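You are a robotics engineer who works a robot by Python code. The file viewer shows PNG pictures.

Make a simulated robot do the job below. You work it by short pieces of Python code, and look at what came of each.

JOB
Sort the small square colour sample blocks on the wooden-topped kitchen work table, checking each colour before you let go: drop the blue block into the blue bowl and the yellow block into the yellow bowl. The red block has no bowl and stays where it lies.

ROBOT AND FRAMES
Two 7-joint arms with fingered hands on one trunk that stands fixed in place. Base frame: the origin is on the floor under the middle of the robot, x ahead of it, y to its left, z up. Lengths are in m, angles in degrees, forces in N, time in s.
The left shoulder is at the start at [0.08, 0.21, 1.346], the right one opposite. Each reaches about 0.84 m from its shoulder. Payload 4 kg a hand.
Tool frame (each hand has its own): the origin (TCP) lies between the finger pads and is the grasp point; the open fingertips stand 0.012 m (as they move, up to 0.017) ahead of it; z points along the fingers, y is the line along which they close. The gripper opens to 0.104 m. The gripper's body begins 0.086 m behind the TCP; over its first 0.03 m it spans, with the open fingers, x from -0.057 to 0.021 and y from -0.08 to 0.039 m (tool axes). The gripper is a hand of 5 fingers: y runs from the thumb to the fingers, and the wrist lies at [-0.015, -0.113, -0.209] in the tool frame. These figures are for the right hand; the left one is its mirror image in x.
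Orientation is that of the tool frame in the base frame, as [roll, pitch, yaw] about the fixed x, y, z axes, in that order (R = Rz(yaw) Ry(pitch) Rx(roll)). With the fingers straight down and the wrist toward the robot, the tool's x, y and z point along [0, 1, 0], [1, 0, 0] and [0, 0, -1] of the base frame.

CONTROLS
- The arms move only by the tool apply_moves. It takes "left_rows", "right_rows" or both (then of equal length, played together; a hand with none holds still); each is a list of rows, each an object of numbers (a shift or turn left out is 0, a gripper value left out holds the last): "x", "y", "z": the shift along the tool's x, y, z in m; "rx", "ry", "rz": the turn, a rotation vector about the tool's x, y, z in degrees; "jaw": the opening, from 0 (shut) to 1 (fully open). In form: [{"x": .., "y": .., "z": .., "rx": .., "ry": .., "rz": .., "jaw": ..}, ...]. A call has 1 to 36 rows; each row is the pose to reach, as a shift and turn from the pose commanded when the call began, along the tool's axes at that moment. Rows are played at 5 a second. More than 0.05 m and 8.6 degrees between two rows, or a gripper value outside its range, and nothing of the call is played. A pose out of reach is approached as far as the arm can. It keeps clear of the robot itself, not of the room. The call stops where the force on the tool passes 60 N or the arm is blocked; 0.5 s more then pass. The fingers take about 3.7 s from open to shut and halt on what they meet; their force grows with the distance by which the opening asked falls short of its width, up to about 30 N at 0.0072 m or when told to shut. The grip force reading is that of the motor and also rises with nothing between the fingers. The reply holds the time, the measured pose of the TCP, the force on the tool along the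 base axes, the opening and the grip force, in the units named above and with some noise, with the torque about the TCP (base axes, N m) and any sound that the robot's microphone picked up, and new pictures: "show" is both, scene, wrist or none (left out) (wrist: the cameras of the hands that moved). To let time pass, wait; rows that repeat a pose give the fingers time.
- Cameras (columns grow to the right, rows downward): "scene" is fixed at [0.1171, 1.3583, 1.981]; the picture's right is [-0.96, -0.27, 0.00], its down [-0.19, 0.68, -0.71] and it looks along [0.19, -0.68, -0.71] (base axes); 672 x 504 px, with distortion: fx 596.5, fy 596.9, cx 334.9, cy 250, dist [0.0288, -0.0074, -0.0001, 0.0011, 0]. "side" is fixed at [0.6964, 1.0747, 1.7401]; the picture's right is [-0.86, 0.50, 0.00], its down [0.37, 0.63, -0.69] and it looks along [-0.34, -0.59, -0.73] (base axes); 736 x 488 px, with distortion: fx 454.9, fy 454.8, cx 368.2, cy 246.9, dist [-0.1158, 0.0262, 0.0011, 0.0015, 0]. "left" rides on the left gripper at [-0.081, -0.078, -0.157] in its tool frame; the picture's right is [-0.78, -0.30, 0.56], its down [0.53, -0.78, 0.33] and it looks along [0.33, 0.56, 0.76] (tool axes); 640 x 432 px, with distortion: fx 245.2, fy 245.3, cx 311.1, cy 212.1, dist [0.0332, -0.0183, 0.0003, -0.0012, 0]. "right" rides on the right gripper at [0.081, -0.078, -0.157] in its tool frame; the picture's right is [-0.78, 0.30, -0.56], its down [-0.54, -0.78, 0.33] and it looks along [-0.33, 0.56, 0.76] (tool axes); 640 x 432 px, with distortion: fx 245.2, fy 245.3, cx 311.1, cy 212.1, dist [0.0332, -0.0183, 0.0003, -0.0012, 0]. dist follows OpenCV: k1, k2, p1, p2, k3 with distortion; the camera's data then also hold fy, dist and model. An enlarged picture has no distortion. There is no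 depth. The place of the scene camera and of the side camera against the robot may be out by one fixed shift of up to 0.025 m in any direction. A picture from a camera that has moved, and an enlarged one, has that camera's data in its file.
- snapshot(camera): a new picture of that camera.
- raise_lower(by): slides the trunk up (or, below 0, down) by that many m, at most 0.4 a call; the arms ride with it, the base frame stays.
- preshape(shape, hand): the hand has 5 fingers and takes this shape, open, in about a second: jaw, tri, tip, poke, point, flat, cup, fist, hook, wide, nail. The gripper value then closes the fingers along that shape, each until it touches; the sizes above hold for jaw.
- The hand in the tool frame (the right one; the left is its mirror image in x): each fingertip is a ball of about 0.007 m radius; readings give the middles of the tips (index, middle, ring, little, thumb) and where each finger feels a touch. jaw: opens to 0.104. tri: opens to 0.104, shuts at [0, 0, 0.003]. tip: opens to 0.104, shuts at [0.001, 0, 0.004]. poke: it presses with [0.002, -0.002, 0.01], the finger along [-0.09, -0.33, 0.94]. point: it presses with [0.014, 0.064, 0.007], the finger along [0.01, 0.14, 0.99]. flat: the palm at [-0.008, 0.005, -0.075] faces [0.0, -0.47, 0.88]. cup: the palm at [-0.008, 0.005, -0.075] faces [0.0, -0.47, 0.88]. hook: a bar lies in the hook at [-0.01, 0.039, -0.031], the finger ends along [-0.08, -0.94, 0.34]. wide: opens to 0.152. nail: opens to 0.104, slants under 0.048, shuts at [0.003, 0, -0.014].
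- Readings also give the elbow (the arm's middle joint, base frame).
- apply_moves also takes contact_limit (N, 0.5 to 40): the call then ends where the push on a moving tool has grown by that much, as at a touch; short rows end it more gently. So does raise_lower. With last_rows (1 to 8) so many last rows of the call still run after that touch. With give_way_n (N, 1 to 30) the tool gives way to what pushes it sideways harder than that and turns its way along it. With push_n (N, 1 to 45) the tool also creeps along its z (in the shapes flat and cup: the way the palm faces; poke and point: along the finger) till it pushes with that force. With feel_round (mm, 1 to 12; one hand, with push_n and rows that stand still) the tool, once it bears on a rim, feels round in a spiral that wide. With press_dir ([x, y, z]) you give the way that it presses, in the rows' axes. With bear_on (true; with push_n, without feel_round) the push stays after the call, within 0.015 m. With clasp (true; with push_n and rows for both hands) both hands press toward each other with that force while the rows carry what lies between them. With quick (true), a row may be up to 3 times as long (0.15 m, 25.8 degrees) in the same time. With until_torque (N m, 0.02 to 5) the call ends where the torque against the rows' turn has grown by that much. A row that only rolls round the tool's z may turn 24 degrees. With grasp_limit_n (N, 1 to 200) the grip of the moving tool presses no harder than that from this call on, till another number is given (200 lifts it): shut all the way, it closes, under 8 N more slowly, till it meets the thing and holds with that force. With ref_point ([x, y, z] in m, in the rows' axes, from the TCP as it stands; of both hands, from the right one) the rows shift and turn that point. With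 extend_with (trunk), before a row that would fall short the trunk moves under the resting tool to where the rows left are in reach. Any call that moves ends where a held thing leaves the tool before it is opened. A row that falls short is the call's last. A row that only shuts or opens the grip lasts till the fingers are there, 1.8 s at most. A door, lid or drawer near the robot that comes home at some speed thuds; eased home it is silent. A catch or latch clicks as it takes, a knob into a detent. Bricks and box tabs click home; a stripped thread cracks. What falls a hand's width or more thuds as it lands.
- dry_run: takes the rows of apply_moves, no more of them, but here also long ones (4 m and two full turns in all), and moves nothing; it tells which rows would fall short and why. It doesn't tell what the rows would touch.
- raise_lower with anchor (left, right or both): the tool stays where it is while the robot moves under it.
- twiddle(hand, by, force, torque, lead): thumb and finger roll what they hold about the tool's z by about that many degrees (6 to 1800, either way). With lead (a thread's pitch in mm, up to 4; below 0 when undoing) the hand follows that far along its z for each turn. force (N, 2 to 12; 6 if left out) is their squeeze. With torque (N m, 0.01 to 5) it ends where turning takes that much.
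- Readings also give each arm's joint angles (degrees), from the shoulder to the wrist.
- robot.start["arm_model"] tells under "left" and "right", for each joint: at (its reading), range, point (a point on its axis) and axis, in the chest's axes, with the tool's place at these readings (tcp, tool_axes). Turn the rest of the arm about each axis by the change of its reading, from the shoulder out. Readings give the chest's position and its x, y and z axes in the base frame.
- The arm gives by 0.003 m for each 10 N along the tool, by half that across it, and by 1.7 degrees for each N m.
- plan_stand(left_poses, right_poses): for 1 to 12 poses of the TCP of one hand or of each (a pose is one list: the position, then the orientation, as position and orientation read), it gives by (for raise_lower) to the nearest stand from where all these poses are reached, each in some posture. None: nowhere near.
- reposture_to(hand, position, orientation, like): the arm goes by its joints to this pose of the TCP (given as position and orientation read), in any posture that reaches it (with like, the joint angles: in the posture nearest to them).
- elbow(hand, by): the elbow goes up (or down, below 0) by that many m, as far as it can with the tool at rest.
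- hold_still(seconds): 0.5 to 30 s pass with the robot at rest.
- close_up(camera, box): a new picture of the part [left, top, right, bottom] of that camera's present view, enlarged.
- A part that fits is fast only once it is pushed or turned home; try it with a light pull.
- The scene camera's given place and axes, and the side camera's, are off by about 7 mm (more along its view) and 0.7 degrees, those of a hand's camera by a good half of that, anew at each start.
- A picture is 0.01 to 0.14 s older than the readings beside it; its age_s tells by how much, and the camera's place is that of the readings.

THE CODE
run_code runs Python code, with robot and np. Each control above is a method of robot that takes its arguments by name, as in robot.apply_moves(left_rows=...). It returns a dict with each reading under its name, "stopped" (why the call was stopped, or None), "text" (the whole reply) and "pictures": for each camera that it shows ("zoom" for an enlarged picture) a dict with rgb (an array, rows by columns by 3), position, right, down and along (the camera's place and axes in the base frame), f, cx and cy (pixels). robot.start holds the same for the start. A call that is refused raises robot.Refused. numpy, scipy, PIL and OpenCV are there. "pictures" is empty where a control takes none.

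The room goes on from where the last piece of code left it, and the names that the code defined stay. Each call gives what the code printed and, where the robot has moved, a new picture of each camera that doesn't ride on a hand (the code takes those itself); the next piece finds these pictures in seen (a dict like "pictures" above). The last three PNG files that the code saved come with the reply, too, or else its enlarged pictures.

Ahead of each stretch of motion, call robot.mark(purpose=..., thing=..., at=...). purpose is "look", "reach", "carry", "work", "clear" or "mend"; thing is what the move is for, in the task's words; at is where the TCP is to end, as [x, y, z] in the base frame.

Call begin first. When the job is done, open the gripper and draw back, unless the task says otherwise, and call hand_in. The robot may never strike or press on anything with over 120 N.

Request:
begin()

```text
The code runs in /workdir/runs/start0.
time: 0.0
left_position: [0.3337, 0.467, 1.269]
left_orientation: [-179.9, 0.1, 90.0]
left_wrist_force: [0.7, 0.3, -0.3]
left_torque: [-0.02, -0.01, 0.01]
left_width: 0.1035
left_finger_force: 0.0
left_shape: jaw
left_fingertips: [[-0.0059, 0.0575, 0.0023], [0.0108, 0.0594, 0.0043], [0.0282, 0.0598, 0.0], [0.0429, 0.0576, -0.0191], [-0.0001, -0.0591, 0.0023]]
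left_joint angles: [95.7, 71.6, -38.3, 105.6, 82.6, -106.3, -2.5]
left_elbow: [0.0404, 0.4853, 1.2354]
right_position: [0.5356, 0.0594, 1.2856]
right_orientation: [-179.9, 0.1, 90.0]
right_wrist_force: [-0.6, 0.1, 0.1]
right_torque: [0.03, 0.04, 0.02]
right_width: 0.1037
right_finger_force: 0.1
right_shape: jaw
right_fingertips: [[0.0061, 0.0575, 0.0026], [-0.0114, 0.0586, 0.0035], [-0.0276, 0.0589, 0.0001], [-0.0425, 0.0564, -0.0199], [-0.0003, -0.0592, 0.0015]]
right_joint angles: [-3.9, 89.0, -55.8, 76.3, 41.5, -108.4, 59.7]
right_elbow: [0.3819, -0.2059, 1.3273]
trunk travel left (down, up): [-0.721, 0.119]
chest position: [0.0036, 0.0026, 1.3466]
chest axes: [[1.0, 0.0, -0.0022], [0.0, 1.0, -0.0016], [0.0022, 0.0016, 1.0]]
at 0 s; pictures: scene, side
```

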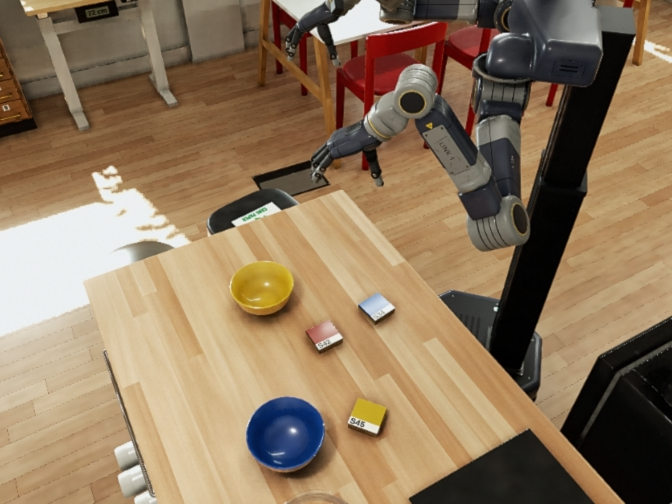

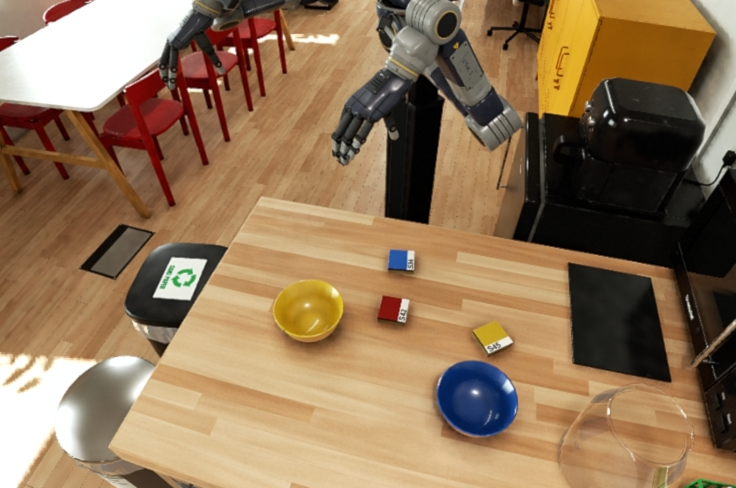

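```python
import cv2, json
from PIL import Image
print(robot.start.keys())
for k,v in robot.start['pictures'].items():
    print(k,{a:b for a,b in v.items() if a!='rgb'})
print(robot.start['arm_model'])
z1=robot.close_up(camera='scene',box=[280,270,440,450])
z2=robot.close_up(camera='side',box=[360,230,540,370])
for z in (z1,z2): print({a:b for a,b in z['pictures']['zoom'].items() if a!='rgb'}, z['pictures']['zoom']['rgb'].shape)
```

```text
dict_keys(['stopped', 'text', 'time', 'left_position', 'left_orientation', 'left_wrist_force', 'left_torque', 'left_width', 'left_finger_force', 'left_shape', 'left_fingertips', 'left_joint angles', 'left_elbow', 'right_position', 'right_orientation', 'right_wrist_force', 'right_torque', 'right_width', 'right_finger_force', 'right_shape', 'right_fingertips', 'right_joint angles', 'right_elbow', 'trunk travel left (down, up)', 'chest position', 'chest axes', 'pictures', 'arm_model'])
scene {'position': array([0.1171, 1.3583, 1.981 ]), 'right': array([-0.9622, -0.2722,  0.    ]), 'down': array([-0.1921,  0.6791, -0.7085]), 'along': array([ 0.1929, -0.6817, -0.7058]), 'f': 596.5, 'cx': 334.9, 'cy': 250.0, 'fy': 596.9, 'dist': array([ 0.0288, -0.0074, -0.0001,  0.0011,  0.    ]), 'model': 'radial', 'age_s': 0.024}
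right {'position': array([0.4552, 0.1404, 1.4418]), 'right': array([ 0.298 , -0.7765,  0.5551]), 'down': array([-0.7778, -0.5347, -0.3304]), 'along': array([ 0.5533, -0.3334, -0.7633]), 'f': 245.2, 'cx': 311.1, 'cy': 212.1, 'fy': 245.3, 'dist': array([ 0.0332, -0.0183,  0.0003, -0.0012,  0.    ]), 'model': 'radial', 'age_s': 0.019}
left {'position': array([0.2552, 0.3862, 1.4254]), 'right': array([-0.2966, -0.7766, -0.5558]), 'down': array([-0.7766,  0.5349, -0.3328]), 'along': array([ 0.5558,  0.3329, -0.7618]), 'f': 245.2, 'cx': 311.1, 'cy': 212.1, 'fy': 245.3, 'dist': array([ 0.0332, -0.0183,  0.0003, -0.0012,  0.    ]), 'model': 'radial', 'age_s': 0.027}
side {'position': array([0.6964, 1.0747, 1.7401]), 'right': array([-0.8641,  0.5034,  0.    ]), 'down': array([ 0.3667,  0.6294, -0.6852]), 'along': array([-0.3449, -0.592 , -0.7284]), 'f': 454.9, 'cx': 368.2, 'cy': 246.9, 'fy': 454.8, 'dist': array([-0.1158,  0.0262,  0.0011,  0.0015,  0.    ]), 'model': 'radial', 'age_s': 0.015}
{'left': {'at': [95.72, 71.58, -38.33, 105.64, 82.57, -106.33, -2.51], 'range': [[-107.0, 107.0], [-66.0, 124.0], [-147.0, 147.0], [2.0, 147.0], [-164.0, 164.0], [-115.0, 115.0], [-172.0, 172.0]], 'point': [[0.0769, 0.2077, 0.0706], [0.077, 0.2078, 0.0006], [0.0686, 0.2928, -0.0277], [0.037, 0.485, -0.1087], [0.0927, 0.4692, -0.0296], [0.2139, 0.4776, 0.1343], [0.2562, 0.4777, 0.0785]], 'axis': [[-0.0022, -0.0016, 1.0], [0.995, 0.0997, 0.0024], [0.0939, -0.9446, 0.3146], [0.8014, -0.1158, -0.5869], [-0.5942, -0.0413, -0.8032], [0.0354, -0.9991, 0.0251], [-0.6041, -0.0014, 0.7969]], 'slides': [False, False, False, False, False, False, False], 'tcp': [0.328, 0.4629, -0.0746], 'tool_axes': [[-0.0005, 1.0, 0.0013], [1.0, 0.0005, 0.0028], [0.0028, 0.0013, -1.0]]}, 'right': {'at': [-3.88, 88.95,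 -55.79, 76.29, 41.5, -108.43, 59.66], 'range': [[-107.0, 107.0], [-66.0, 124.0], [-147.0, 147.0], [2.0, 147.0], [-164.0, 164.0], [-115.0, 115.0], [-172.0, 172.0]], 'point': [[0.0769, -0.2123, 0.0699], [0.077, -0.2122, -0.0001], [0.1668, -0.2061, -0.0015], [0.3772, -0.2084, -0.0161], [0.3759, -0.1273, 0.039], [0.4148, 0.0395, 0.1499], [0.4571, 0.0396, 0.0941]], 'axis': [[0.0022, 0.0016, -1.0], [0.0677, -0.9977, -0.0015], [0.9976, 0.0678, -0.0159], [0.0513, -0.5612, 0.8261], [0.1907, 0.8175, 0.5435], [0.688, -0.5062, 0.52], [0.604, 0.0022, -0.797]], 'slides': [False, False, False, False, False, False, False], 'tcp': [0.5289, 0.055, -0.059], 'tool_axes': [[-0.0003, 1.0, 0.0025], [1.0, 0.0003, 0.0027], [0.0027, 0.0025, -1.0]]}}
{'position': array([0.1171, 1.3583, 1.981 ]), 'right': array([-0.9622, -0.2722,  0.    ]), 'down': array([-0.1921,  0.6791, -0.7085]), 'along': array([ 0.1929, -0.6817, -0.7058]), 'f': 1682.0, 'cx': 265.3, 'cy': -56.3, 'age_s': 0.024} (506, 672, 3)
{'position': array([0.6964, 1.0747, 1.7401]), 'right': array([-0.8641,  0.5034,  0.    ]), 'down': array([ 0.3667,  0.6294, -0.6852]), 'along': array([-0.3449, -0.592 , -0.7284]), 'f': 1545.5, 'cx': 83.5, 'cy': 58.5, 'age_s': 0.015} (486, 736, 3)
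at 0 s; pictures: 002_zoom.png, 003_zoom.png
```

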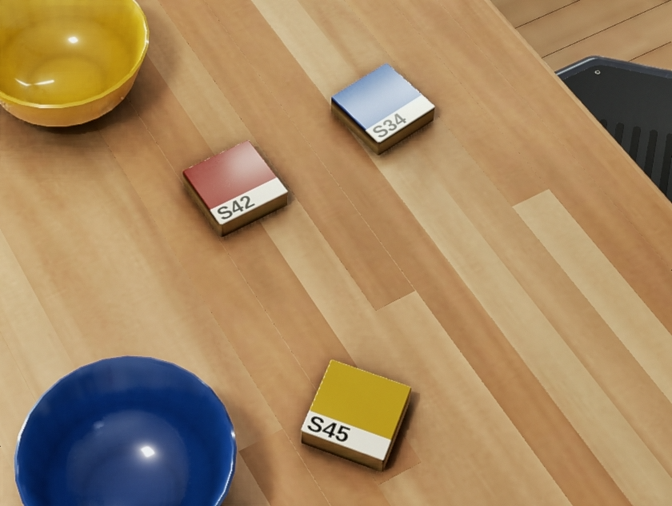

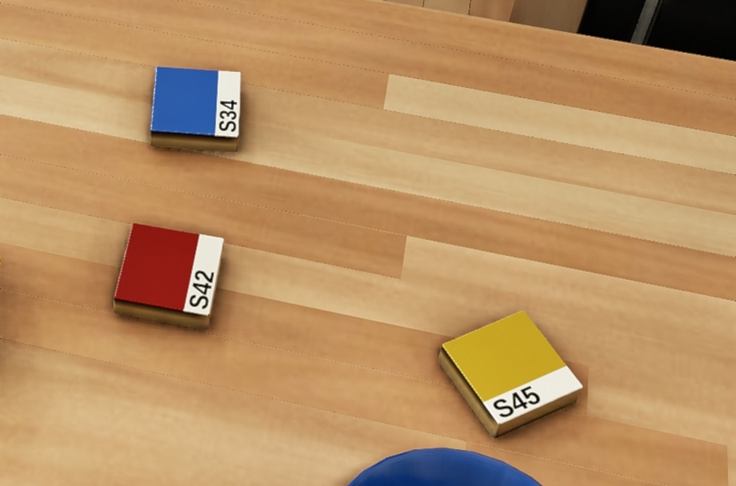

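```python
from scipy.spatial.transform import Rotation as Rot
def ray(c,u,v):
    if 'dist' in c:
        K=np.array([[c['f'],0,c['cx']],[0,c.get('fy',c['f']),c['cy']],[0,0,1]])
        x,y=cv2.undistortPoints(np.array([[[u,v]]],float),K,np.array(c['dist']))[0,0]
    else: x,y=(u-c['cx'])/c['f'],(v-c['cy'])/c['f']
    d=x*np.array(c['right'])+y*np.array(c['down'])+np.array(c['along'])
    return np.array(c['position']),d/np.linalg.norm(d)
def tri(rs):
    A=sum(np.eye(3)-np.outer(d,d) for p,d in rs); b=sum((np.eye(3)-np.outer(d,d))@p for p,d in rs)
    X=np.linalg.solve(A,b)
    return X,[np.linalg.norm(np.cross(X-p,d)) for p,d in rs]
def onz(c,u,v,z):
    p,d=ray(c,u,v); return p+d*(z-p[2])/d[2]
def proj(c,X):
    X=np.atleast_2d(X)-c['position']; M=np.array([c['right'],c['down'],c['along']]); Y=X@M.T
    K=np.array([[c['f'],0,c['cx']],[0,c.get('fy',c['f']),c['cy']],[0,0,1]])
    return cv2.projectPoints(Y,np.zeros(3),np.zeros(3),K,np.array(c.get('dist',np.zeros(5))))[0][:,0]
np.set_printoptions(precision=4,suppress=True)
A=z1['pictures']['zoom'];B=z2['pictures']['zoom']
cor={'blue':[((388,63),(157,67)),((435,107),(241,72)),((379,142),(239,137)),((331,97),(151,132))],
'red':[((246,141),(133,223)),((288,191),(224,238)),((222,225),(210,316)),((182,173),(114,298))],
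'yellow':[((331,360),(440,346)),((411,388),(523,310)),((384,461),(583,386)),((301,430),(497,424))]}
for k,v in cor.items():
    P=[]
    for a,b in v:
        X,e=tri([ray(A,*a),ray(B,*b)]);P.append(X);print(k,X,np.round(e,4))
    P=np.array(P);print(P.mean(0),np.linalg.norm(P-np.roll(P,1,0),axis=1))
l=robot.snapshot(camera='left');r=robot.snapshot(camera='right')
Image.fromarray(l['pictures']['left']['rgb']).save('l.png');Image.fromarray(r['pictures']['right']['rgb']).save('r.png')
```

```text
blue [0.2693 0.4467 0.9259] [0.0001 0.0001]
blue [0.2219 0.484  0.9289] [0.0004 0.0004]
blue [0.2573 0.533  0.9295] [0.0006 0.0006]
blue [0.3057 0.4965 0.9267] [0.0008 0.0008]
[0.2636 0.4901 0.9278] [0.0617 0.0605 0.0604 0.0608]
red [0.3589 0.5598 0.9293] [0. 0.]
red [0.314  0.5992 0.9296] [0.0008 0.0008]
red [0.3542 0.6434 0.9282] [0.0015 0.0015]
red [0.3988 0.6021 0.9265] [0.0002 0.0002]
[0.3565 0.6011 0.9284] [0.0582 0.0597 0.0597 0.0609]
yellow [0.2457 0.7344 0.9306] [0.0009 0.0009]
yellow [0.1862 0.7416 0.9332] [0.0003 0.0003]
yellow [0.1919 0.8011 0.934 ] [0.0005 0.0005]
yellow [0.252  0.7938 0.9323] [0.001 0.001]
[0.2189 0.7677 0.9325] [0.0598 0.0601 0.0598 0.0605]
at 0 s; pictures: l.png, r.png
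```

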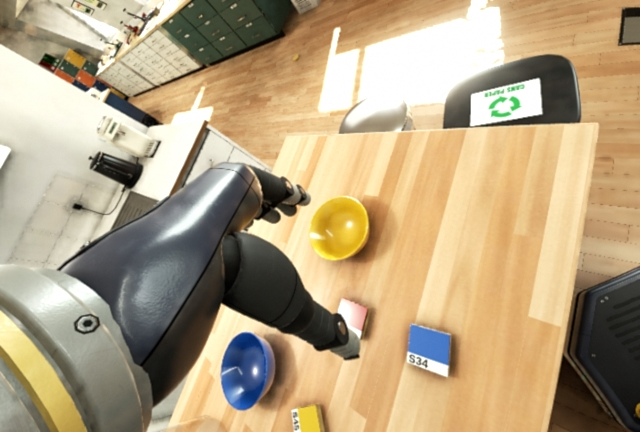

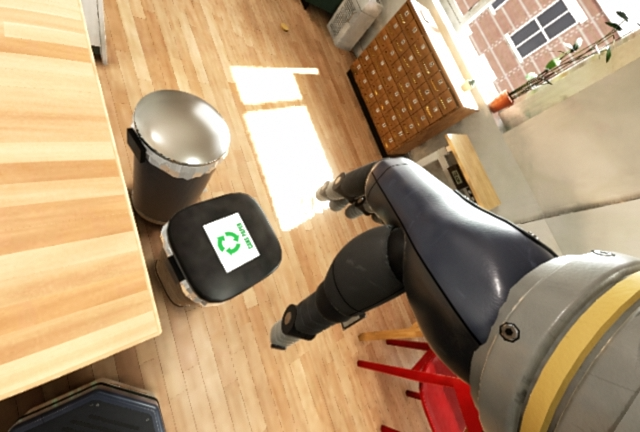

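```python
z3=robot.close_up(camera='left',box=[380,305,480,395])
z4=robot.close_up(camera='left',box=[200,180,470,432])
z5=robot.close_up(camera='side',box=[260,260,540,450])
for z in (z3,z4,z5): print({a:b for a,b in z['pictures']['zoom'].items() if a!='rgb'}, z['pictures']['zoom']['rgb'].shape)
```

```text
{'position': array([0.2552, 0.3862, 1.4254]), 'right': array([-0.2966, -0.7766, -0.5558]), 'down': array([-0.7766,  0.5349, -0.3328]), 'along': array([ 0.5558,  0.3329, -0.7618]), 'f': 1203.2, 'cx': -257.5, 'cy': -450.2, 'age_s': 0.027} (435, 640, 3)
{'position': array([0.2552, 0.3862, 1.4254]), 'right': array([-0.2966, -0.7766, -0.5558]), 'down': array([-0.7766,  0.5349, -0.3328]), 'along': array([ 0.5558,  0.3329, -0.7618]), 'f': 428.2, 'cx': 278.5, 'cy': 56.0, 'age_s': 0.027} (435, 640, 3)
{'position': array([0.6964, 1.0747, 1.7401]), 'right': array([-0.8641,  0.5034,  0.    ]), 'down': array([ 0.3667,  0.6294, -0.6852]), 'along': array([-0.3449, -0.592 , -0.7284]), 'f': 1119.8, 'cx': 286.1, 'cy': -32.4, 'age_s': 0.015} (486, 736, 3)
at 0 s; pictures: 006_zoom.png, 007_zoom.png, 008_zoom.png
```

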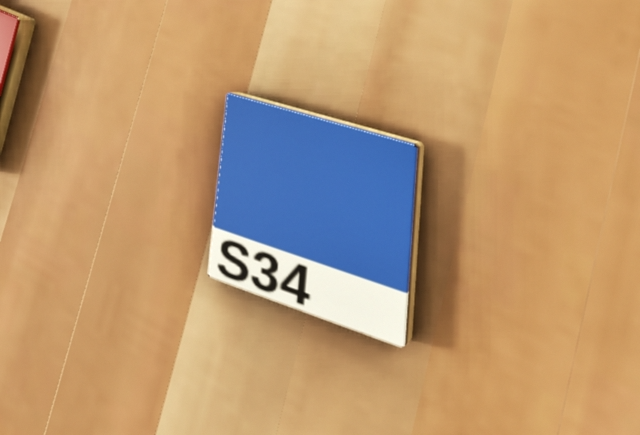

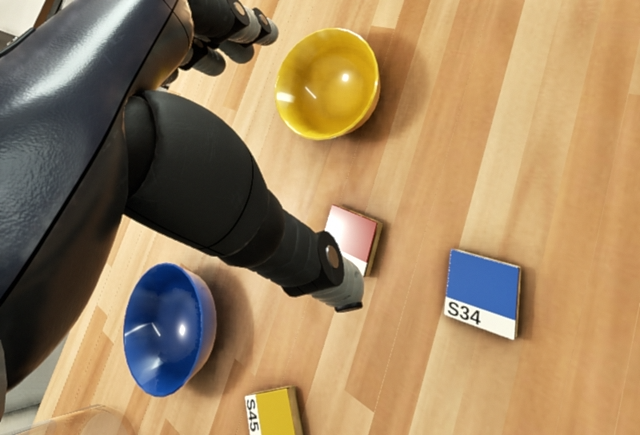

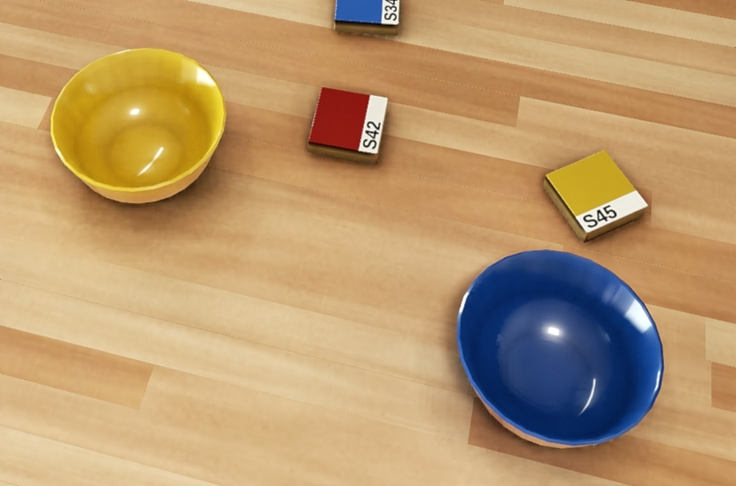

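```python
from scipy.optimize import least_squares
C=z3['pictures']['zoom'];D=z4['pictures']['zoom'];E=z5['pictures']['zoom']
bl=[(417,145),(405,347),(208,274),(227,94)]
for z in (0.90,0.91,0.92,0.93,0.94):
    P=np.array([onz(C,*p,z) for p in bl]);print(z,P.mean(0),np.linalg.norm(P-np.roll(P,1,0),axis=1), onz(D,288,387,z), onz(D,244,396,z),onz(D,331,205,z),onz(D,377,222,z))
# thickness
for top,bot in [((497,424),(495,437)),((239,137),(237,152)),((210,316),(208,329))]:
    X=onz(B,*top,0.93)
    print([ (h,proj(B,X-[0,0,h])[0]) for h in (0.012,0.015,0.018)],bot)
z6=robot.close_up(camera='scene',box=[200,240,400,490])
z7=robot.close_up(camera='scene',box=[290,110,410,200])
z8=robot.close_up(camera='side',box=[310,80,430,180])
```

```text
0.9 [0.2502 0.4997 0.9   ] [0.0642 0.0639 0.0646 0.0631] [0.2292 0.7576 0.9   ] [0.2354 0.8254 0.9   ] [0.3936 0.6216 0.9   ] [0.3514 0.5727 0.9   ]
0.91 [0.2503 0.4976 0.91  ] [0.063  0.0627 0.0634 0.0619] [0.2297 0.7506 0.91  ] [0.2358 0.817  0.91  ] [0.391  0.6172 0.91  ] [0.3496 0.5692 0.91  ]
0.92 [0.2504 0.4954 0.92  ] [0.0618 0.0615 0.0622 0.0607] [0.2302 0.7435 0.92  ] [0.2362 0.8086 0.92  ] [0.3884 0.6127 0.92  ] [0.3477 0.5656 0.92  ]
0.93 [0.2505 0.4932 0.93  ] [0.0605 0.0603 0.0609 0.0595] [0.2307 0.7364 0.93  ] [0.2366 0.8003 0.93  ] [0.3857 0.6082 0.93  ] [0.3459 0.5621 0.93  ]
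0.94 [0.2506 0.4911 0.94  ] [0.0593 0.0591 0.0597 0.0583] [0.2312 0.7294 0.94  ] [0.2369 0.7919 0.94  ] [0.3831 0.6037 0.94  ] [0.3441 0.5585 0.94  ]
[(0.012, array([493.114 , 434.4195])), (0.015, array([492.1418, 436.9779])), (0.018, array([491.1742, 439.5242]))] (495, 437)
[(0.012, array([237.7655, 148.2696])), (0.015, array([237.4511, 151.0493])), (0.018, array([237.138 , 153.8176]))] (237, 152)
[(0.012, array([208.8884, 326.8365])), (0.015, array([208.6066, 329.5007])), (0.018, array([208.3261, 332.1528]))] (208, 329)
at 0 s; pictures: 009_zoom.png, 010_zoom.png, 011_zoom.png
```

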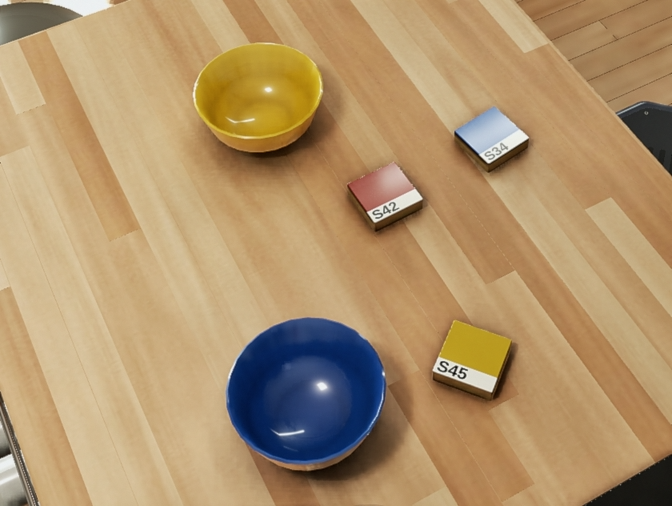

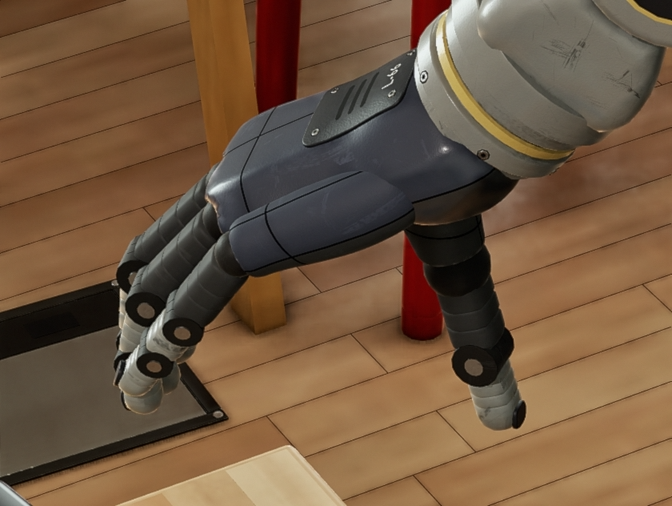

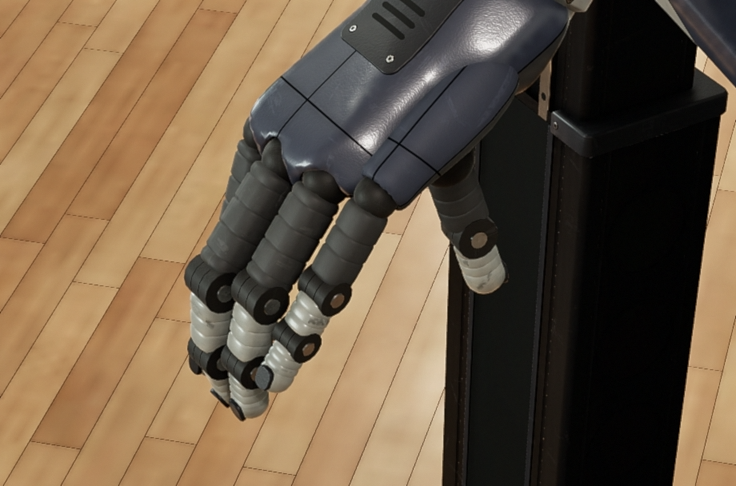

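```python
F=z6['pictures']['zoom'];G=z7['pictures']['zoom'];H=z8['pictures']['zoom']
s=robot.start
R0=Rot.from_euler('xyz',s['left_orientation'],degrees=True);p0=np.array(s['left_position'])
tips=R0.apply(s['left_fingertips'])+p0
print(tips); print(proj(G,tips),proj(H,tips))
X,e=tri([ray(G,497,410),ray(H,485,274)]);print(X,e,tips[4]-X)
X,e=tri([ray(G,137,381),ray(H,277,377)]);print(X,e,tips[3]-X)
rim={'yellow':[(F,[(194,95),(215,57),(262,43),(305,56),(323,86),(305,122),(255,138),(212,126)]),(E,[(51,125),(78,73),(145,48),(200,66),(226,112),(200,166),(130,192),(75,173)])],
'blue':[(F,[(226,395),(250,342),(308,317),(365,340),(386,388),(363,440),(302,465),(247,442)]),(E,[(457,330),(478,275),(545,250),(625,283),(663,360),(640,421),(572,447),(490,410)])]}
for k,v in rim.items():
    def res(q):
        return [np.linalg.norm(onz(c,*p,q[2])[:2]-q[:2])-q[3] for c,ps in v for p in ps]
    o=least_squares(res,[0.45,0.55 if k=='yellow' else 0.85,0.97,0.07]);print(k,o.x,np.abs(o.fun).max())
```

```text
[[0.3912 0.4611 1.2666]
 [0.3931 0.4778 1.2646]
 [0.3935 0.4952 1.2688]
 [0.3913 0.5099 1.2879]
 [0.2746 0.4669 1.2668]]
[[195.5543 338.2754]
 [176.7152 370.4074]
 [160.7556 390.5366]
 [153.072  372.8928]
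 [518.1444 404.6182]] [[240.8847 344.7973]
 [257.5905 373.2374]
 [278.6533 388.0662]
 [302.2569 363.4496]
 [507.6765 265.5101]]
[0.2823 0.4636 1.262 ] [np.float64(0.001433038128136996), np.float64(0.0014330381281370296)] [-0.0077  0.0033  0.0048]
[0.3986 0.5048 1.2803] [np.float64(0.0010554801961384494), np.float64(0.0010554801961383659)] [-0.0073  0.0052  0.0076]
yellow [0.5242 0.532  0.9686 0.0725] 0.002933428613462588
blue [0.3514 0.8666 0.9779 0.0721] 0.0035993542373097265
at 0 s; pictures: none, as the robot has not moved
```

```python
def ori(az,tilt=0):
    # fingers down, tool y at azimuth az; tilt>0: fingers lean outward along az
    return Rot.from_euler('z',az,degrees=True)*Rot.from_euler('y',-tilt,degrees=True)*Rot.from_euler('xyz',[180,0,90],degrees=True)
def pose(p,R): return list(map(float,p))+list(map(float,R.as_euler('xyz',degrees=True)))
cmd={'p':p0.copy(),'R':R0,'jaw':1.0}
def row(p,R,jaw=None):
    d=cmd['R'].inv().apply(np.array(p)-cmd['p']); r=(cmd['R'].inv()*R).as_rotvec(degrees=True)
    o=dict(zip(['x','y','z','rx','ry','rz'],map(float,[*d,*r])))
    if jaw is not None:o['jaw']=float(np.clip(jaw,0,1))
    return o
for tilt in (0,8,14):
    W=[([0.251,0.493,1.01],ori(53)),([0.251,0.493,0.93],ori(53)),([0.251,0.493,1.03],ori(53)),([0.339,0.870,1.03],ori(66,tilt)),([0.339,0.870,0.965],ori(66,tilt)),([0.339,0.870,1.03],ori(66,tilt)),([0.205,0.771,1.01],ori(84)),([0.205,0.771,0.93],ori(84)),([0.205,0.771,1.03],ori(84)),([0.512,0.535,1.03],ori(45)),([0.512,0.535,0.965],ori(45))]
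    print(tilt,robot.dry_run(left_rows=[row(*w) for w in W])['text'])
    print(robot.plan_stand(left_poses=[pose(*w) for w in W])['text'])
S=robot.start['pictures']['side'];SC=robot.start['pictures']['scene']
print(onz(S,600,470,0.915),onz(S,560,460,0.95),[onz(S,610,400,z) for z in (1.05,1.1,1.15)],[onz(SC,315,493,z) for z in (1.0,1.05,1.1,1.15)])
```

```text
0 left hand would fall short: row 4, 5, 6 (row 4: joint 4 at its end (1 is at the shoulder); short by 0.005 m and 0.0 degrees; another posture of the arm reaches the last pose; with extend_with the robot looks for a place from which the rows are in reach)
left fingertips at the last pose, as now bent (base frame): [[0.556, 0.571, 0.963], [0.545, 0.584, 0.962], [0.533, 0.596, 0.966], [0.521, 0.605, 0.985], [0.469, 0.492, 0.963]]
by: None
8 every row is in reach
left fingertips at the last pose, as now bent (base frame): [[0.556, 0.571, 0.963], [0.545, 0.584, 0.962], [0.533, 0.596, 0.966], [0.521, 0.605, 0.985], [0.469, 0.492, 0.963]]
by: None
14 every row is in reach
left fingertips at the last pose, as now bent (base frame): [[0.556, 0.571, 0.963], [0.545, 0.584, 0.962], [0.533, 0.596, 0.966], [0.521, 0.605, 0.985], [0.469, 0.492, 0.963]]
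by: -0.1
[0.2244 1.0781 0.915 ] [0.291 1.028 0.95 ] [array([0.2012, 1.0093, 1.05  ]), array([0.2371, 1.014 , 1.1   ]), array([0.273 , 1.0188, 1.15  ])] [array([0.2625, 0.9657, 1.    ]), array([0.2551, 0.9858, 1.05  ]), array([0.2477, 1.0058, 1.1   ]), array([0.2403, 1.0258, 1.15  ])]
at 0 s; pictures: scene, side
```

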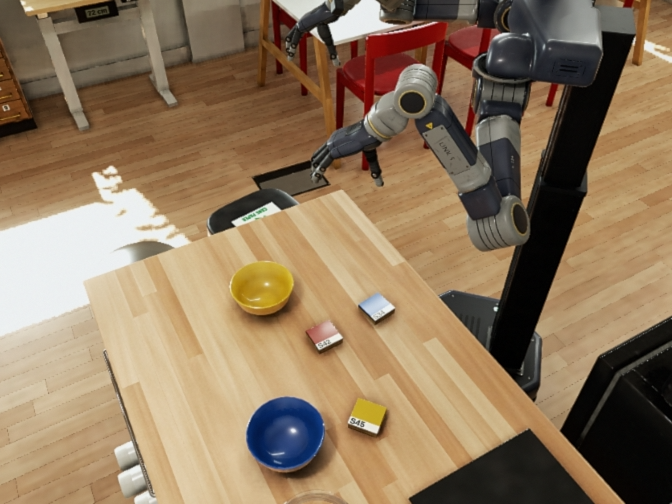

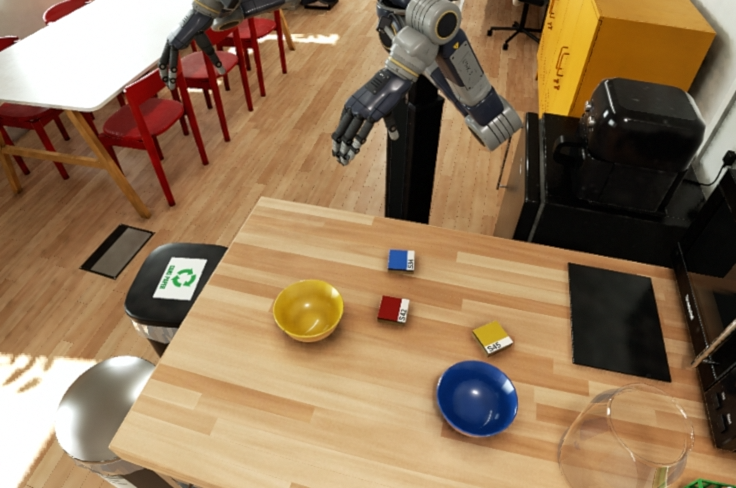

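```python
from scipy.spatial.transform import Slerp
from scipy.interpolate import BSpline
def path(pts,R,jaw=None,step=0.04,rot_rng=(0,1),jaw_rng=(0,1),n=None):
    P=np.array([cmd['p']]+[np.array(p,float) for p in pts]);k=min(2,len(P)-1)
    t=np.r_[[0]*k,np.linspace(0,1,len(P)-k+1),[1]*k];Q=BSpline(t,P,k)(np.linspace(0,1,400))
    L=np.r_[0,np.cumsum(np.linalg.norm(np.diff(Q,axis=0),axis=1))]
    ang=np.degrees((cmd['R'].inv()*R).magnitude())
    if n is None: n=int(max(3,np.ceil(1.5*L[-1]/step),np.ceil(1.5*ang/(rot_rng[1]-rot_rng[0])/7.5)))
    sl=Slerp([0,1],Rot.concatenate([cmd['R'],R]));out=[]
    jaw=cmd['jaw'] if jaw is None else jaw
    for i in range(1,n+1):
        u=i/n;s_=u*u*(3-2*u)
        p=np.array([np.interp(s_*L[-1],L,Q[:,j]) for j in range(3)])
        f=lambda g:float(np.clip((s_-g[0])/(g[1]-g[0]),0,1))
        out.append((p,sl(f(rot_rng)),cmd['jaw']+(jaw-cmd['jaw'])*f(jaw_rng)))
    return out
def brief(r):
    print('\n'.join(l for l in r['text'].split('\n') if not l.startswith('right_') and not l.startswith('chest axes')));print('stopped',r['stopped'])
def play(W,**kw):
    r=robot.apply_moves(left_rows=[row(*w) for w in W],**kw)
    if r['stopped'] is None: cmd.update(p=np.array(W[-1][0]),R=W[-1][1],jaw=W[-1][2])
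    else: cmd.update(p=np.array(r['left_position']),R=Rot.from_euler('xyz',r['left_orientation'],degrees=True))
    brief(r);return r
W=path([[0.252,0.491,1.10],[0.252,0.491,0.995]],ori(53),jaw=0.85)
print(len(W),robot.dry_run(left_rows=[row(*w) for w in W])['text'])
robot.mark(purpose='reach',thing='blue block',at=[0.252,0.491,0.93])
r=play(W,show='wrist')
L1=r['pictures']['left'];Image.fromarray(L1['rgb']).save('l.png')
u,v=proj(L1,[0.251,0.493,0.932])[0]
z9=robot.close_up(camera='left',box=[int(u-75),int(v-60),int(u+75),int(v+60)]);I=z9['pictures']['zoom'];Image.fromarray(I['rgb']).save('z.png')
```

```text
11 every row is in reach
left fingertips at the last pose, as now bent (base frame): [[0.291, 0.533, 0.992], [0.278, 0.544, 0.991], [0.265, 0.555, 0.995], [0.251, 0.561, 1.014], [0.215, 0.443, 0.993]]
time: 3.2
left_position: [0.2518, 0.4896, 0.9969]
left_orientation: [179.9, 0.1, 143.0]
left_wrist_force: [0.1, 0.0, 0.6]
left_torque: [0.0, -0.01, -0.03]
left_width: 0.0897
left_finger_force: 0.0
left_shape: jaw
left_fingertips: [[-0.0056, 0.0513, 0.0044], [0.0111, 0.0514, 0.0036], [0.0268, 0.052, 0.0005], [0.0434, 0.0523, -0.0174], [-0.0002, -0.0524, 0.0031]]
left_joint angles: [95.1, -4.2, -28.0, 121.5, 7.1, -81.7, -13.4]
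left_elbow: [0.0733, 0.1699, 1.049]
left joints allow a turn about the tool's z of: [220.0, -70.0]
trunk travel left (down, up): [-0.721, 0.119]
chest position: [0.003, 0.0004, 1.3465]
stopped None
at 3 s; pictures: scene, side, l.png, z.png
```

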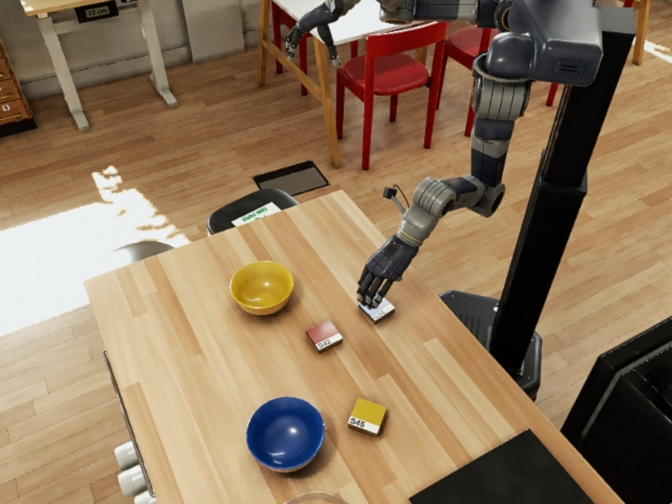

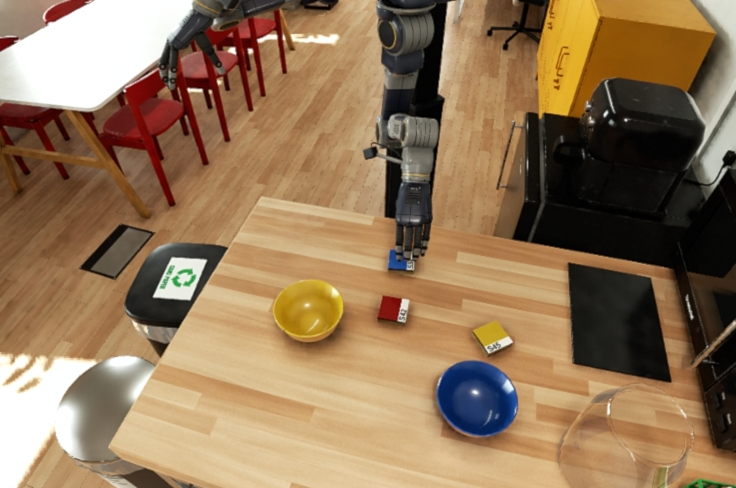

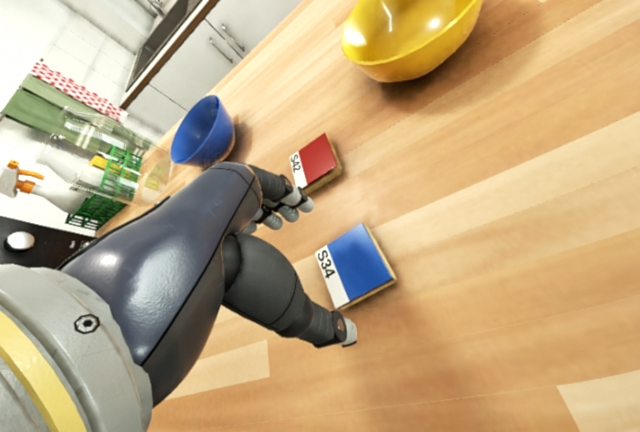

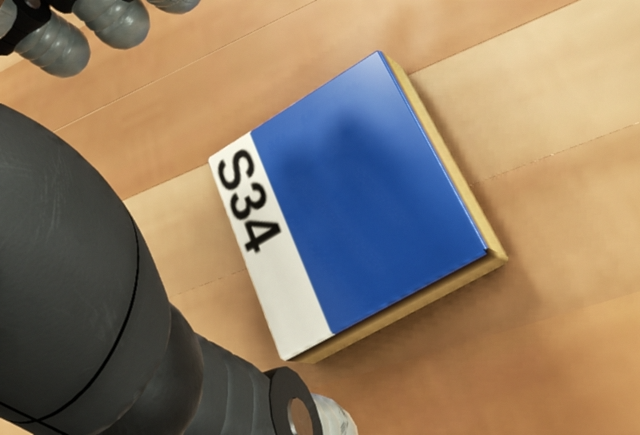

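```python
b2=[(488,250),(283,360),(208,159),(380,51)]
for a,b in zip(bl,b2): print(tri([ray(C,*a),ray(I,*b)]))
for z in (0.92,0.925,0.93,0.935):
    P=np.array([onz(I,*p,z) for p in b2]);d=P-np.roll(P,1,0);print(z,P.mean(0),np.linalg.norm(d,axis=1),np.degrees(np.arctan2(d[:,1],d[:,0]))%90)
X=onz(I,488,250,0.93);print([(h,proj(I,X-[0,0,h])[0]) for h in (0.012,0.015,0.018)])
```

```text
(array([0.2608, 0.4519, 0.9279]), [np.float64(0.003524712103500817), np.float64(0.003524712103500961)])
(array([0.2104, 0.4884, 0.9253]), [np.float64(0.0029195189299132296), np.float64(0.0029195189299133346)])
(array([0.2473, 0.535 , 0.9329]), [np.float64(0.0031802296105330704), np.float64(0.003180229610533039)])
(array([0.2955, 0.4984, 0.936 ]), [np.float64(0.00369075197237123), np.float64(0.0036907519723710417)])
0.92 [0.2566 0.4996 0.92  ] [0.0635 0.0645 0.0644 0.0645] [54.2105 54.4993 54.1879 53.6964]
0.925 [0.2569 0.497  0.925 ] [0.0622 0.0631 0.0631 0.0631] [54.2105 54.4993 54.1879 53.6964]
0.93 [0.2572 0.4945 0.93  ] [0.0608 0.0618 0.0617 0.0617] [54.2105 54.4993 54.1879 53.6964]
0.935 [0.2574 0.4919 0.935 ] [0.0595 0.0604 0.0603 0.0604] [54.2105 54.4993 54.1879 53.6964]
[(0.012, array([502.4311, 256.2649])), (0.015, array([505.8813, 257.7581])), (0.018, array([509.263 , 259.2215]))]
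at 3 s; pictures: none, as the robot has not moved
```

```python
def zoom(cam,X,w,h,base=None):
    c=base if base is not None else robot.start['pictures'][cam]
    u,v=proj(c,X)[0];Hh,Ww=c['rgb'].shape[:2]
    return robot.close_up(camera=cam,box=[int(max(0,u-w)),int(max(0,v-h)),int(min(Ww,u+w)),int(min(Hh,v+h))])['pictures']['zoom']
def tipsof(r): return Rot.from_euler('xyz',r['left_orientation'],degrees=True).apply(r['left_fingertips'])+r['left_position']
r1=r;T1=tipsof(r)
J=zoom('scene',[0.255,0.5,0.97],50,38);K_=zoom('side',[0.255,0.5,0.97],52,35);M=zoom('left',[0.255,0.49,0.985],130,100,L1)
for n,c in (('a',J),('b',K_),('c',M)):
    im=c['rgb'].copy()
    for p in proj(c,T1): cv2.circle(im,(int(p[0]),int(p[1])),3,(0,255,0),1)
    print(proj(c,T1).round(0).tolist())
    Image.fromarray(im).save(n+'.png')
```

```text
[[228.0, 250.0], [260.0, 279.0], [290.0, 304.0], [326.0, 300.0], [477.0, 115.0]]
[[341.0, 290.0], [394.0, 293.0], [443.0, 292.0], [501.0, 259.0], [377.0, 67.0]]
[[280.0, 107.0], [248.0, 128.0], [215.0, 144.0], [156.0, 152.0], [359.0, 377.0]]
at 3 s; pictures: a.png, b.png, c.png
```

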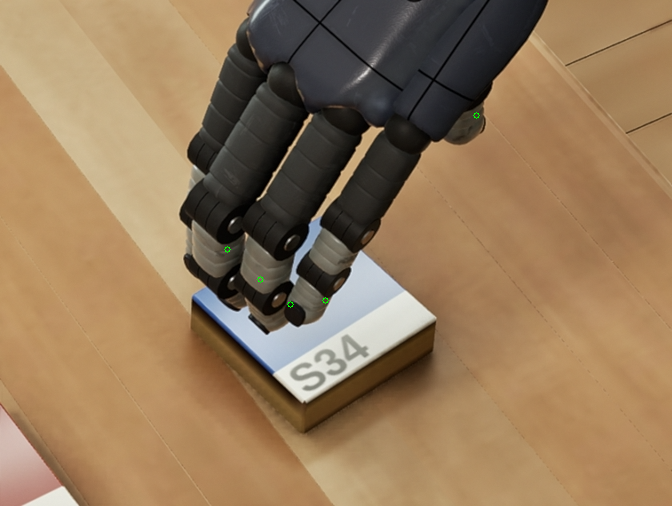

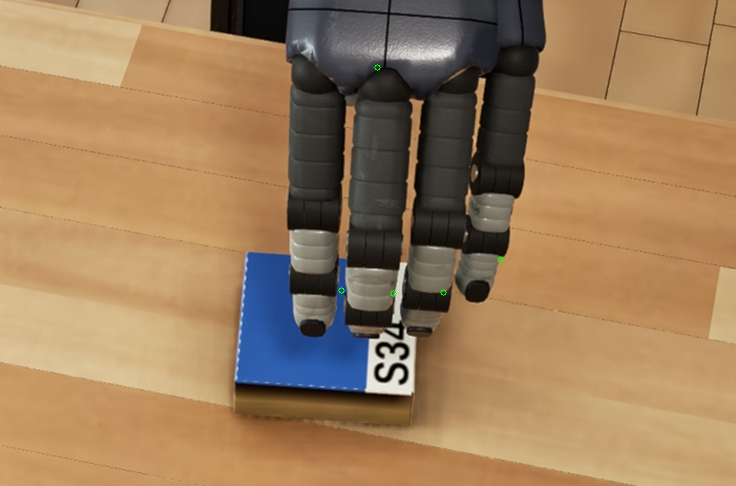

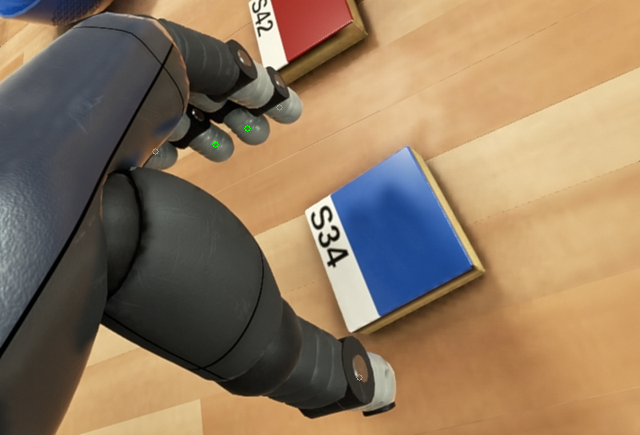

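```python
def adj(c,kind,q):
    i={'scene':0,'side':6,'left':12}[kind];dp=q[i:i+3];dr=q[i+3:i+6]
    Mx=np.array([c['right'],c['down'],c['along']]).T
    M2=Mx@Rot.from_rotvec(dr).as_matrix()
    o=dict(c);o['position']=c['position']+Mx@dp+(q[18:21] if kind!='left' else 0);o['right'],o['down'],o['along']=M2.T
    return o
def corners(x,y,a,z,s):
    u=np.array([np.cos(a),np.sin(a),0]);v=np.array([-np.sin(a),np.cos(a),0]);c=np.array([x,y,z])
    return np.array([c+s/2*(i*u+j*v) for i,j in ((-1,-1),(-1,1),(1,1),(1,-1))])
obs=[]
for k,v in cor.items():
    for i,(a,b) in enumerate(v): obs+= [(A,'scene',k,i,a,1.5),(B,'side',k,i,b,1.5)]
for i in range(4): obs+=[(C,'left','blue',i,bl[i],3),(I,'left','blue',i,b2[i],3)]
obs+=[(D,'left','yellow',0,(288,387),2),(D,'left','yellow',3,(244,396),2),(D,'left','red',3,(331,205),2),(D,'left','red',0,(377,222),2)]
fix=[(G,'scene',tips[4],(497,410),5),(H,'side',tips[4],(485,274),5),(J,'scene',T1[3],(307,308),5),(J,'scene',T1[4],(463,124),5),(K_,'side',T1[3],(476,280),4),(K_,'side',T1[0],(314,313),4),(K_,'side',T1[1],(367,316),5),(K_,'side',T1[2],(420,315),5),
(M,'left',T1[0],(286,107),3),(M,'left',T1[1],(254,129),3),(M,'left',T1[2],(219,146),3),(M,'left',T1[3],(163,154),3)]
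names=['blue','red','yellow']
def res(q):
    o=[]
    for c,kind,k,i,px,sg in obs:
        j=23+3*names.index(k);o+=list((proj(adj(c,kind,q),corners(*q[j:j+3],q[21],q[22])[i])[0]-px)/sg)
    for c,kind,X,px,sg in fix:o+=list((proj(adj(c,kind,q),X)[0]-px)/sg)
    sg=np.r_[[.004,.004,.007],[.007]*3,[.004,.004,.007],[.007]*3,[.0025,.0025,.004],[.004]*3,[.012]*3]
    return np.r_[o,q[:21]/sg]
q0=np.r_[np.zeros(21),0.93,0.06,0.255,0.493,np.radians(53),0.35,0.6,np.radians(48),0.21,0.77,np.radians(84)]
o=least_squares(res,q0,x_scale=0.01);q=o.x;sd=np.sqrt(np.diag(np.linalg.inv(o.jac.T@o.jac)))
print(q[:21],'\n',q[21:23],sd[21:26],np.abs(o.fun).max(),o.cost)
for i,k in enumerate(names):print(k,q[23+3*i:25+3*i],np.degrees(q[25+3*i]))
for k,v in rim.items():
    def rs(w):
        return [np.linalg.norm(onz(adj(c,kd,q),*p,w[2])[:2]-w[:2])-w[3] for (c,ps),kd in zip(v,('scene','side')) for p in ps]
    oo=least_squares(rs,[0.45,0.55 if k=='yellow' else 0.85,0.97,0.07]);print(k,'bowl',oo.x,np.abs(oo.fun).max())
```

```text
[-0.     -0.0006 -0.0006  0.0021 -0.0053 -0.0017  0.0012 -0.0001  0.0039
  0.0015 -0.0001  0.0023 -0.0025  0.0009  0.0046  0.0069 -0.0034 -0.0011
 -0.0122 -0.0044 -0.0028] 
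 [0.9392 0.0591] [0.0009 0.0003 0.0005 0.0006 0.0065] 1.725122156937015 12.670298751785728
blue [0.2572 0.4946] 54.15021306522777
red [0.3485 0.6036] 48.08225121649174
yellow [0.2118 0.7659] 84.26141271579256
yellow bowl [0.5135 0.5383 0.9823 0.0712] 0.0016205941286971254
blue bowl [0.3427 0.8638 0.9839 0.0713] 0.0017842508464990248
at 3 s; pictures: none, as the robot has not moved
```

```python
robot.mark(purpose='reach',thing='blue block',at=[0.2585,0.4935,0.934])
W=path([[0.2585,0.4935,0.97],[0.2585,0.4935,0.934]],ori(54),jaw=0.8,n=10)
r=play(W,contact_limit=3,show='wrist')
L2=r['pictures']['left']
for n,c in (('a',zoom('scene',[0.265,0.5,0.94],50,38)),('b',zoom('side',[0.265,0.5,0.94],52,35)),('c',zoom('left',[0.257,0.494,0.935],130,100,L2))):Image.fromarray(c['rgb']).save(n+'.png')
```

```text
time: 6.3
left_position: [0.2569, 0.4931, 0.9351]
left_orientation: [-179.9, 0.2, 143.9]
left_wrist_force: [-0.1, 0.5, 0.2]
left_torque: [-0.01, -0.02, 0.01]
left_width: 0.0847
left_finger_force: 0.1
left_shape: jaw
left_fingertips: [[-0.0064, 0.0483, 0.0046], [0.0113, 0.0497, 0.0041], [0.0267, 0.0495, -0.001], [0.0419, 0.0475, -0.0139], [-0.0006, -0.0499, 0.0035]]
left_joint angles: [88.7, -9.4, -21.5, 112.6, 5.9, -68.1, -14.9]
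left_elbow: [0.0699, 0.1425, 1.0517]
left joints allow a turn about the tool's z of: [220.0, -90.0]
trunk travel left (down, up): [-0.721, 0.119]
chest position: [0.003, 0.0003, 1.3464]
stopped None
at 6 s; pictures: scene, side, a.png, b.png, c.png
```

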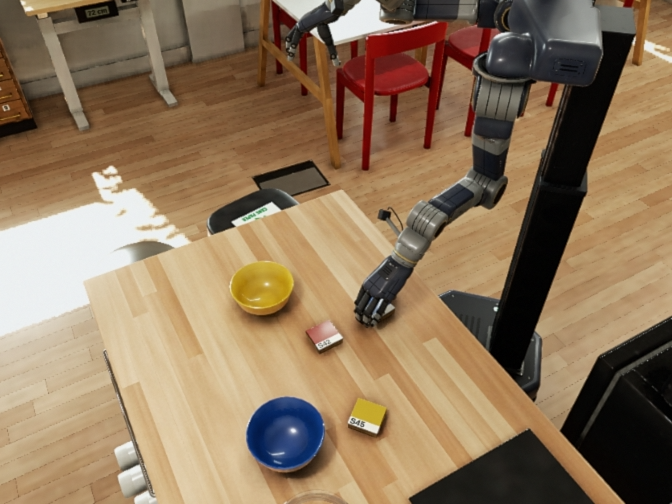

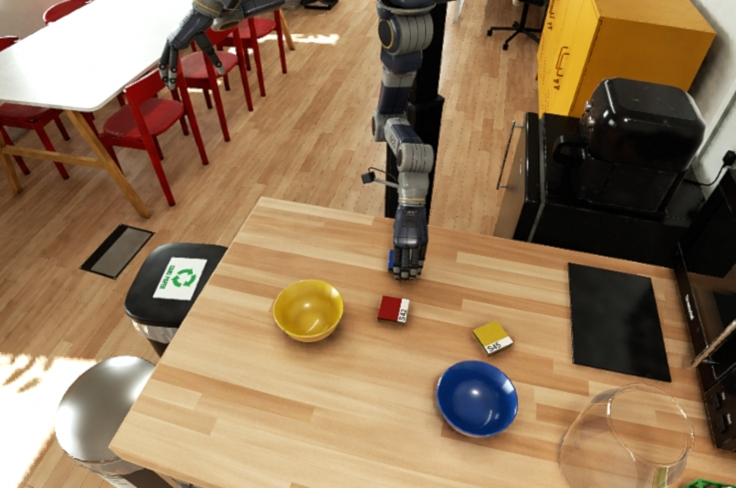

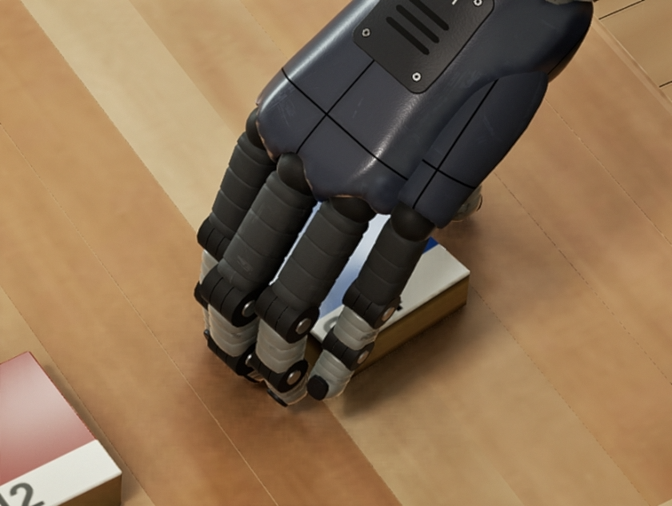

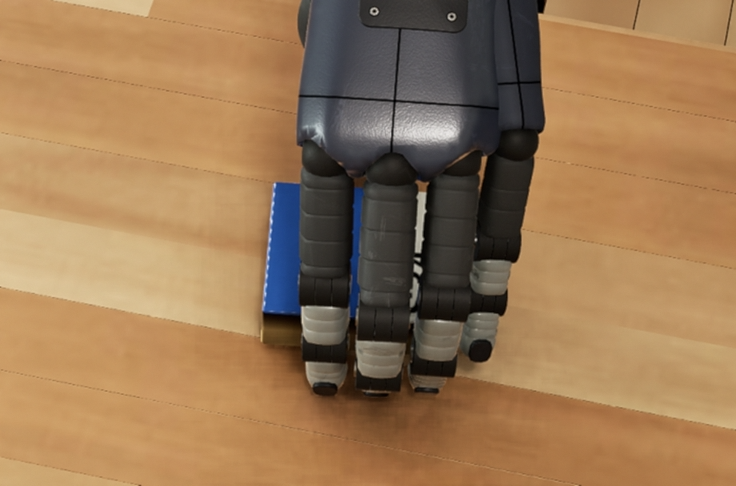

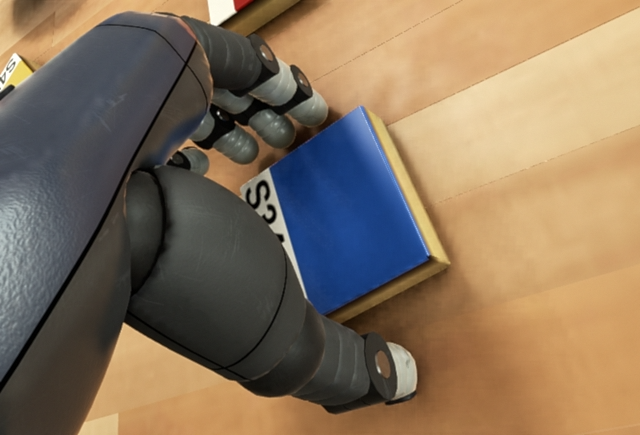

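```python
N=c
for i,px in ((0,(430,256)),(3,(362,105)),(2,(240,187))): obs.append((N,'left','blue',i,px,2))
T2=tipsof(r)
fix+=[(N,'left',T2[0],(311,109),3),(N,'left',T2[1],(279,131),3),(N,'left',T2[2],(242,147),3)]
o=least_squares(res,q,x_scale=0.01);q=o.x;print(q[21:],o.cost,T2)
```

```text
[0.9392 0.059  0.2573 0.4946 0.9462 0.3486 0.6036 0.8393 0.2119 0.7659
 1.4707] 15.84704070311154 [[0.2905 0.5283 0.9304]
 [0.2771 0.5399 0.9309]
 [0.2645 0.5488 0.9359]
 [0.251  0.5562 0.9488]
 [0.228  0.4524 0.9317]]
at 6 s; pictures: none, as the robot has not moved
```

```python
robot.mark(purpose='reach',thing='blue block',at=list(map(float,cmd['p'])))
r=play([(cmd['p'],cmd['R'],0.0)],grasp_limit_n=12,show='wrist')
L3=r['pictures']['left']
for n,c in (('b',zoom('side',[0.265,0.5,0.94],52,35)),('c',zoom('left',[0.257,0.494,0.935],130,100,L3))):Image.fromarray(c['rgb']).save(n+'.png')
```

```text
time: 8.3
left_position: [0.2569, 0.4934, 0.9354]
left_orientation: [-179.9, 0.1, 143.9]
left_wrist_force: [-0.2, -0.1, -0.3]
left_mean force: [-0.11, 0.08, -0.06]
left_torque: [0.03, -0.03, -0.01]
left_width: 0.0542
left_finger_force: 11.8
left_shape: jaw
left_fingertips: [[-0.0054, 0.033, 0.0038], [0.0109, 0.0329, 0.0042], [0.0272, 0.033, -0.0006], [0.0433, 0.0432, -0.0116], [-0.001, -0.0369, 0.0029]]
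left_touch: [[-0.0054, 0.0286, 0.0043], [0.0098, 0.0279, 0.0043], [0.0267, 0.027, -0.0001], -, [-0.0005, -0.0318, 0.0032]]
left_joint angles: [88.7, -9.4, -21.5, 112.6, 5.8, -68.1, -14.9]
left_elbow: [0.0699, 0.1425, 1.0517]
left joints allow a turn about the tool's z of: [220.0, -90.0]
trunk travel left (down, up): [-0.721, 0.119]
chest position: [0.003, 0.0003, 1.3464]
stopped None
at 8 s; pictures: scene, side, b.png, c.png
```

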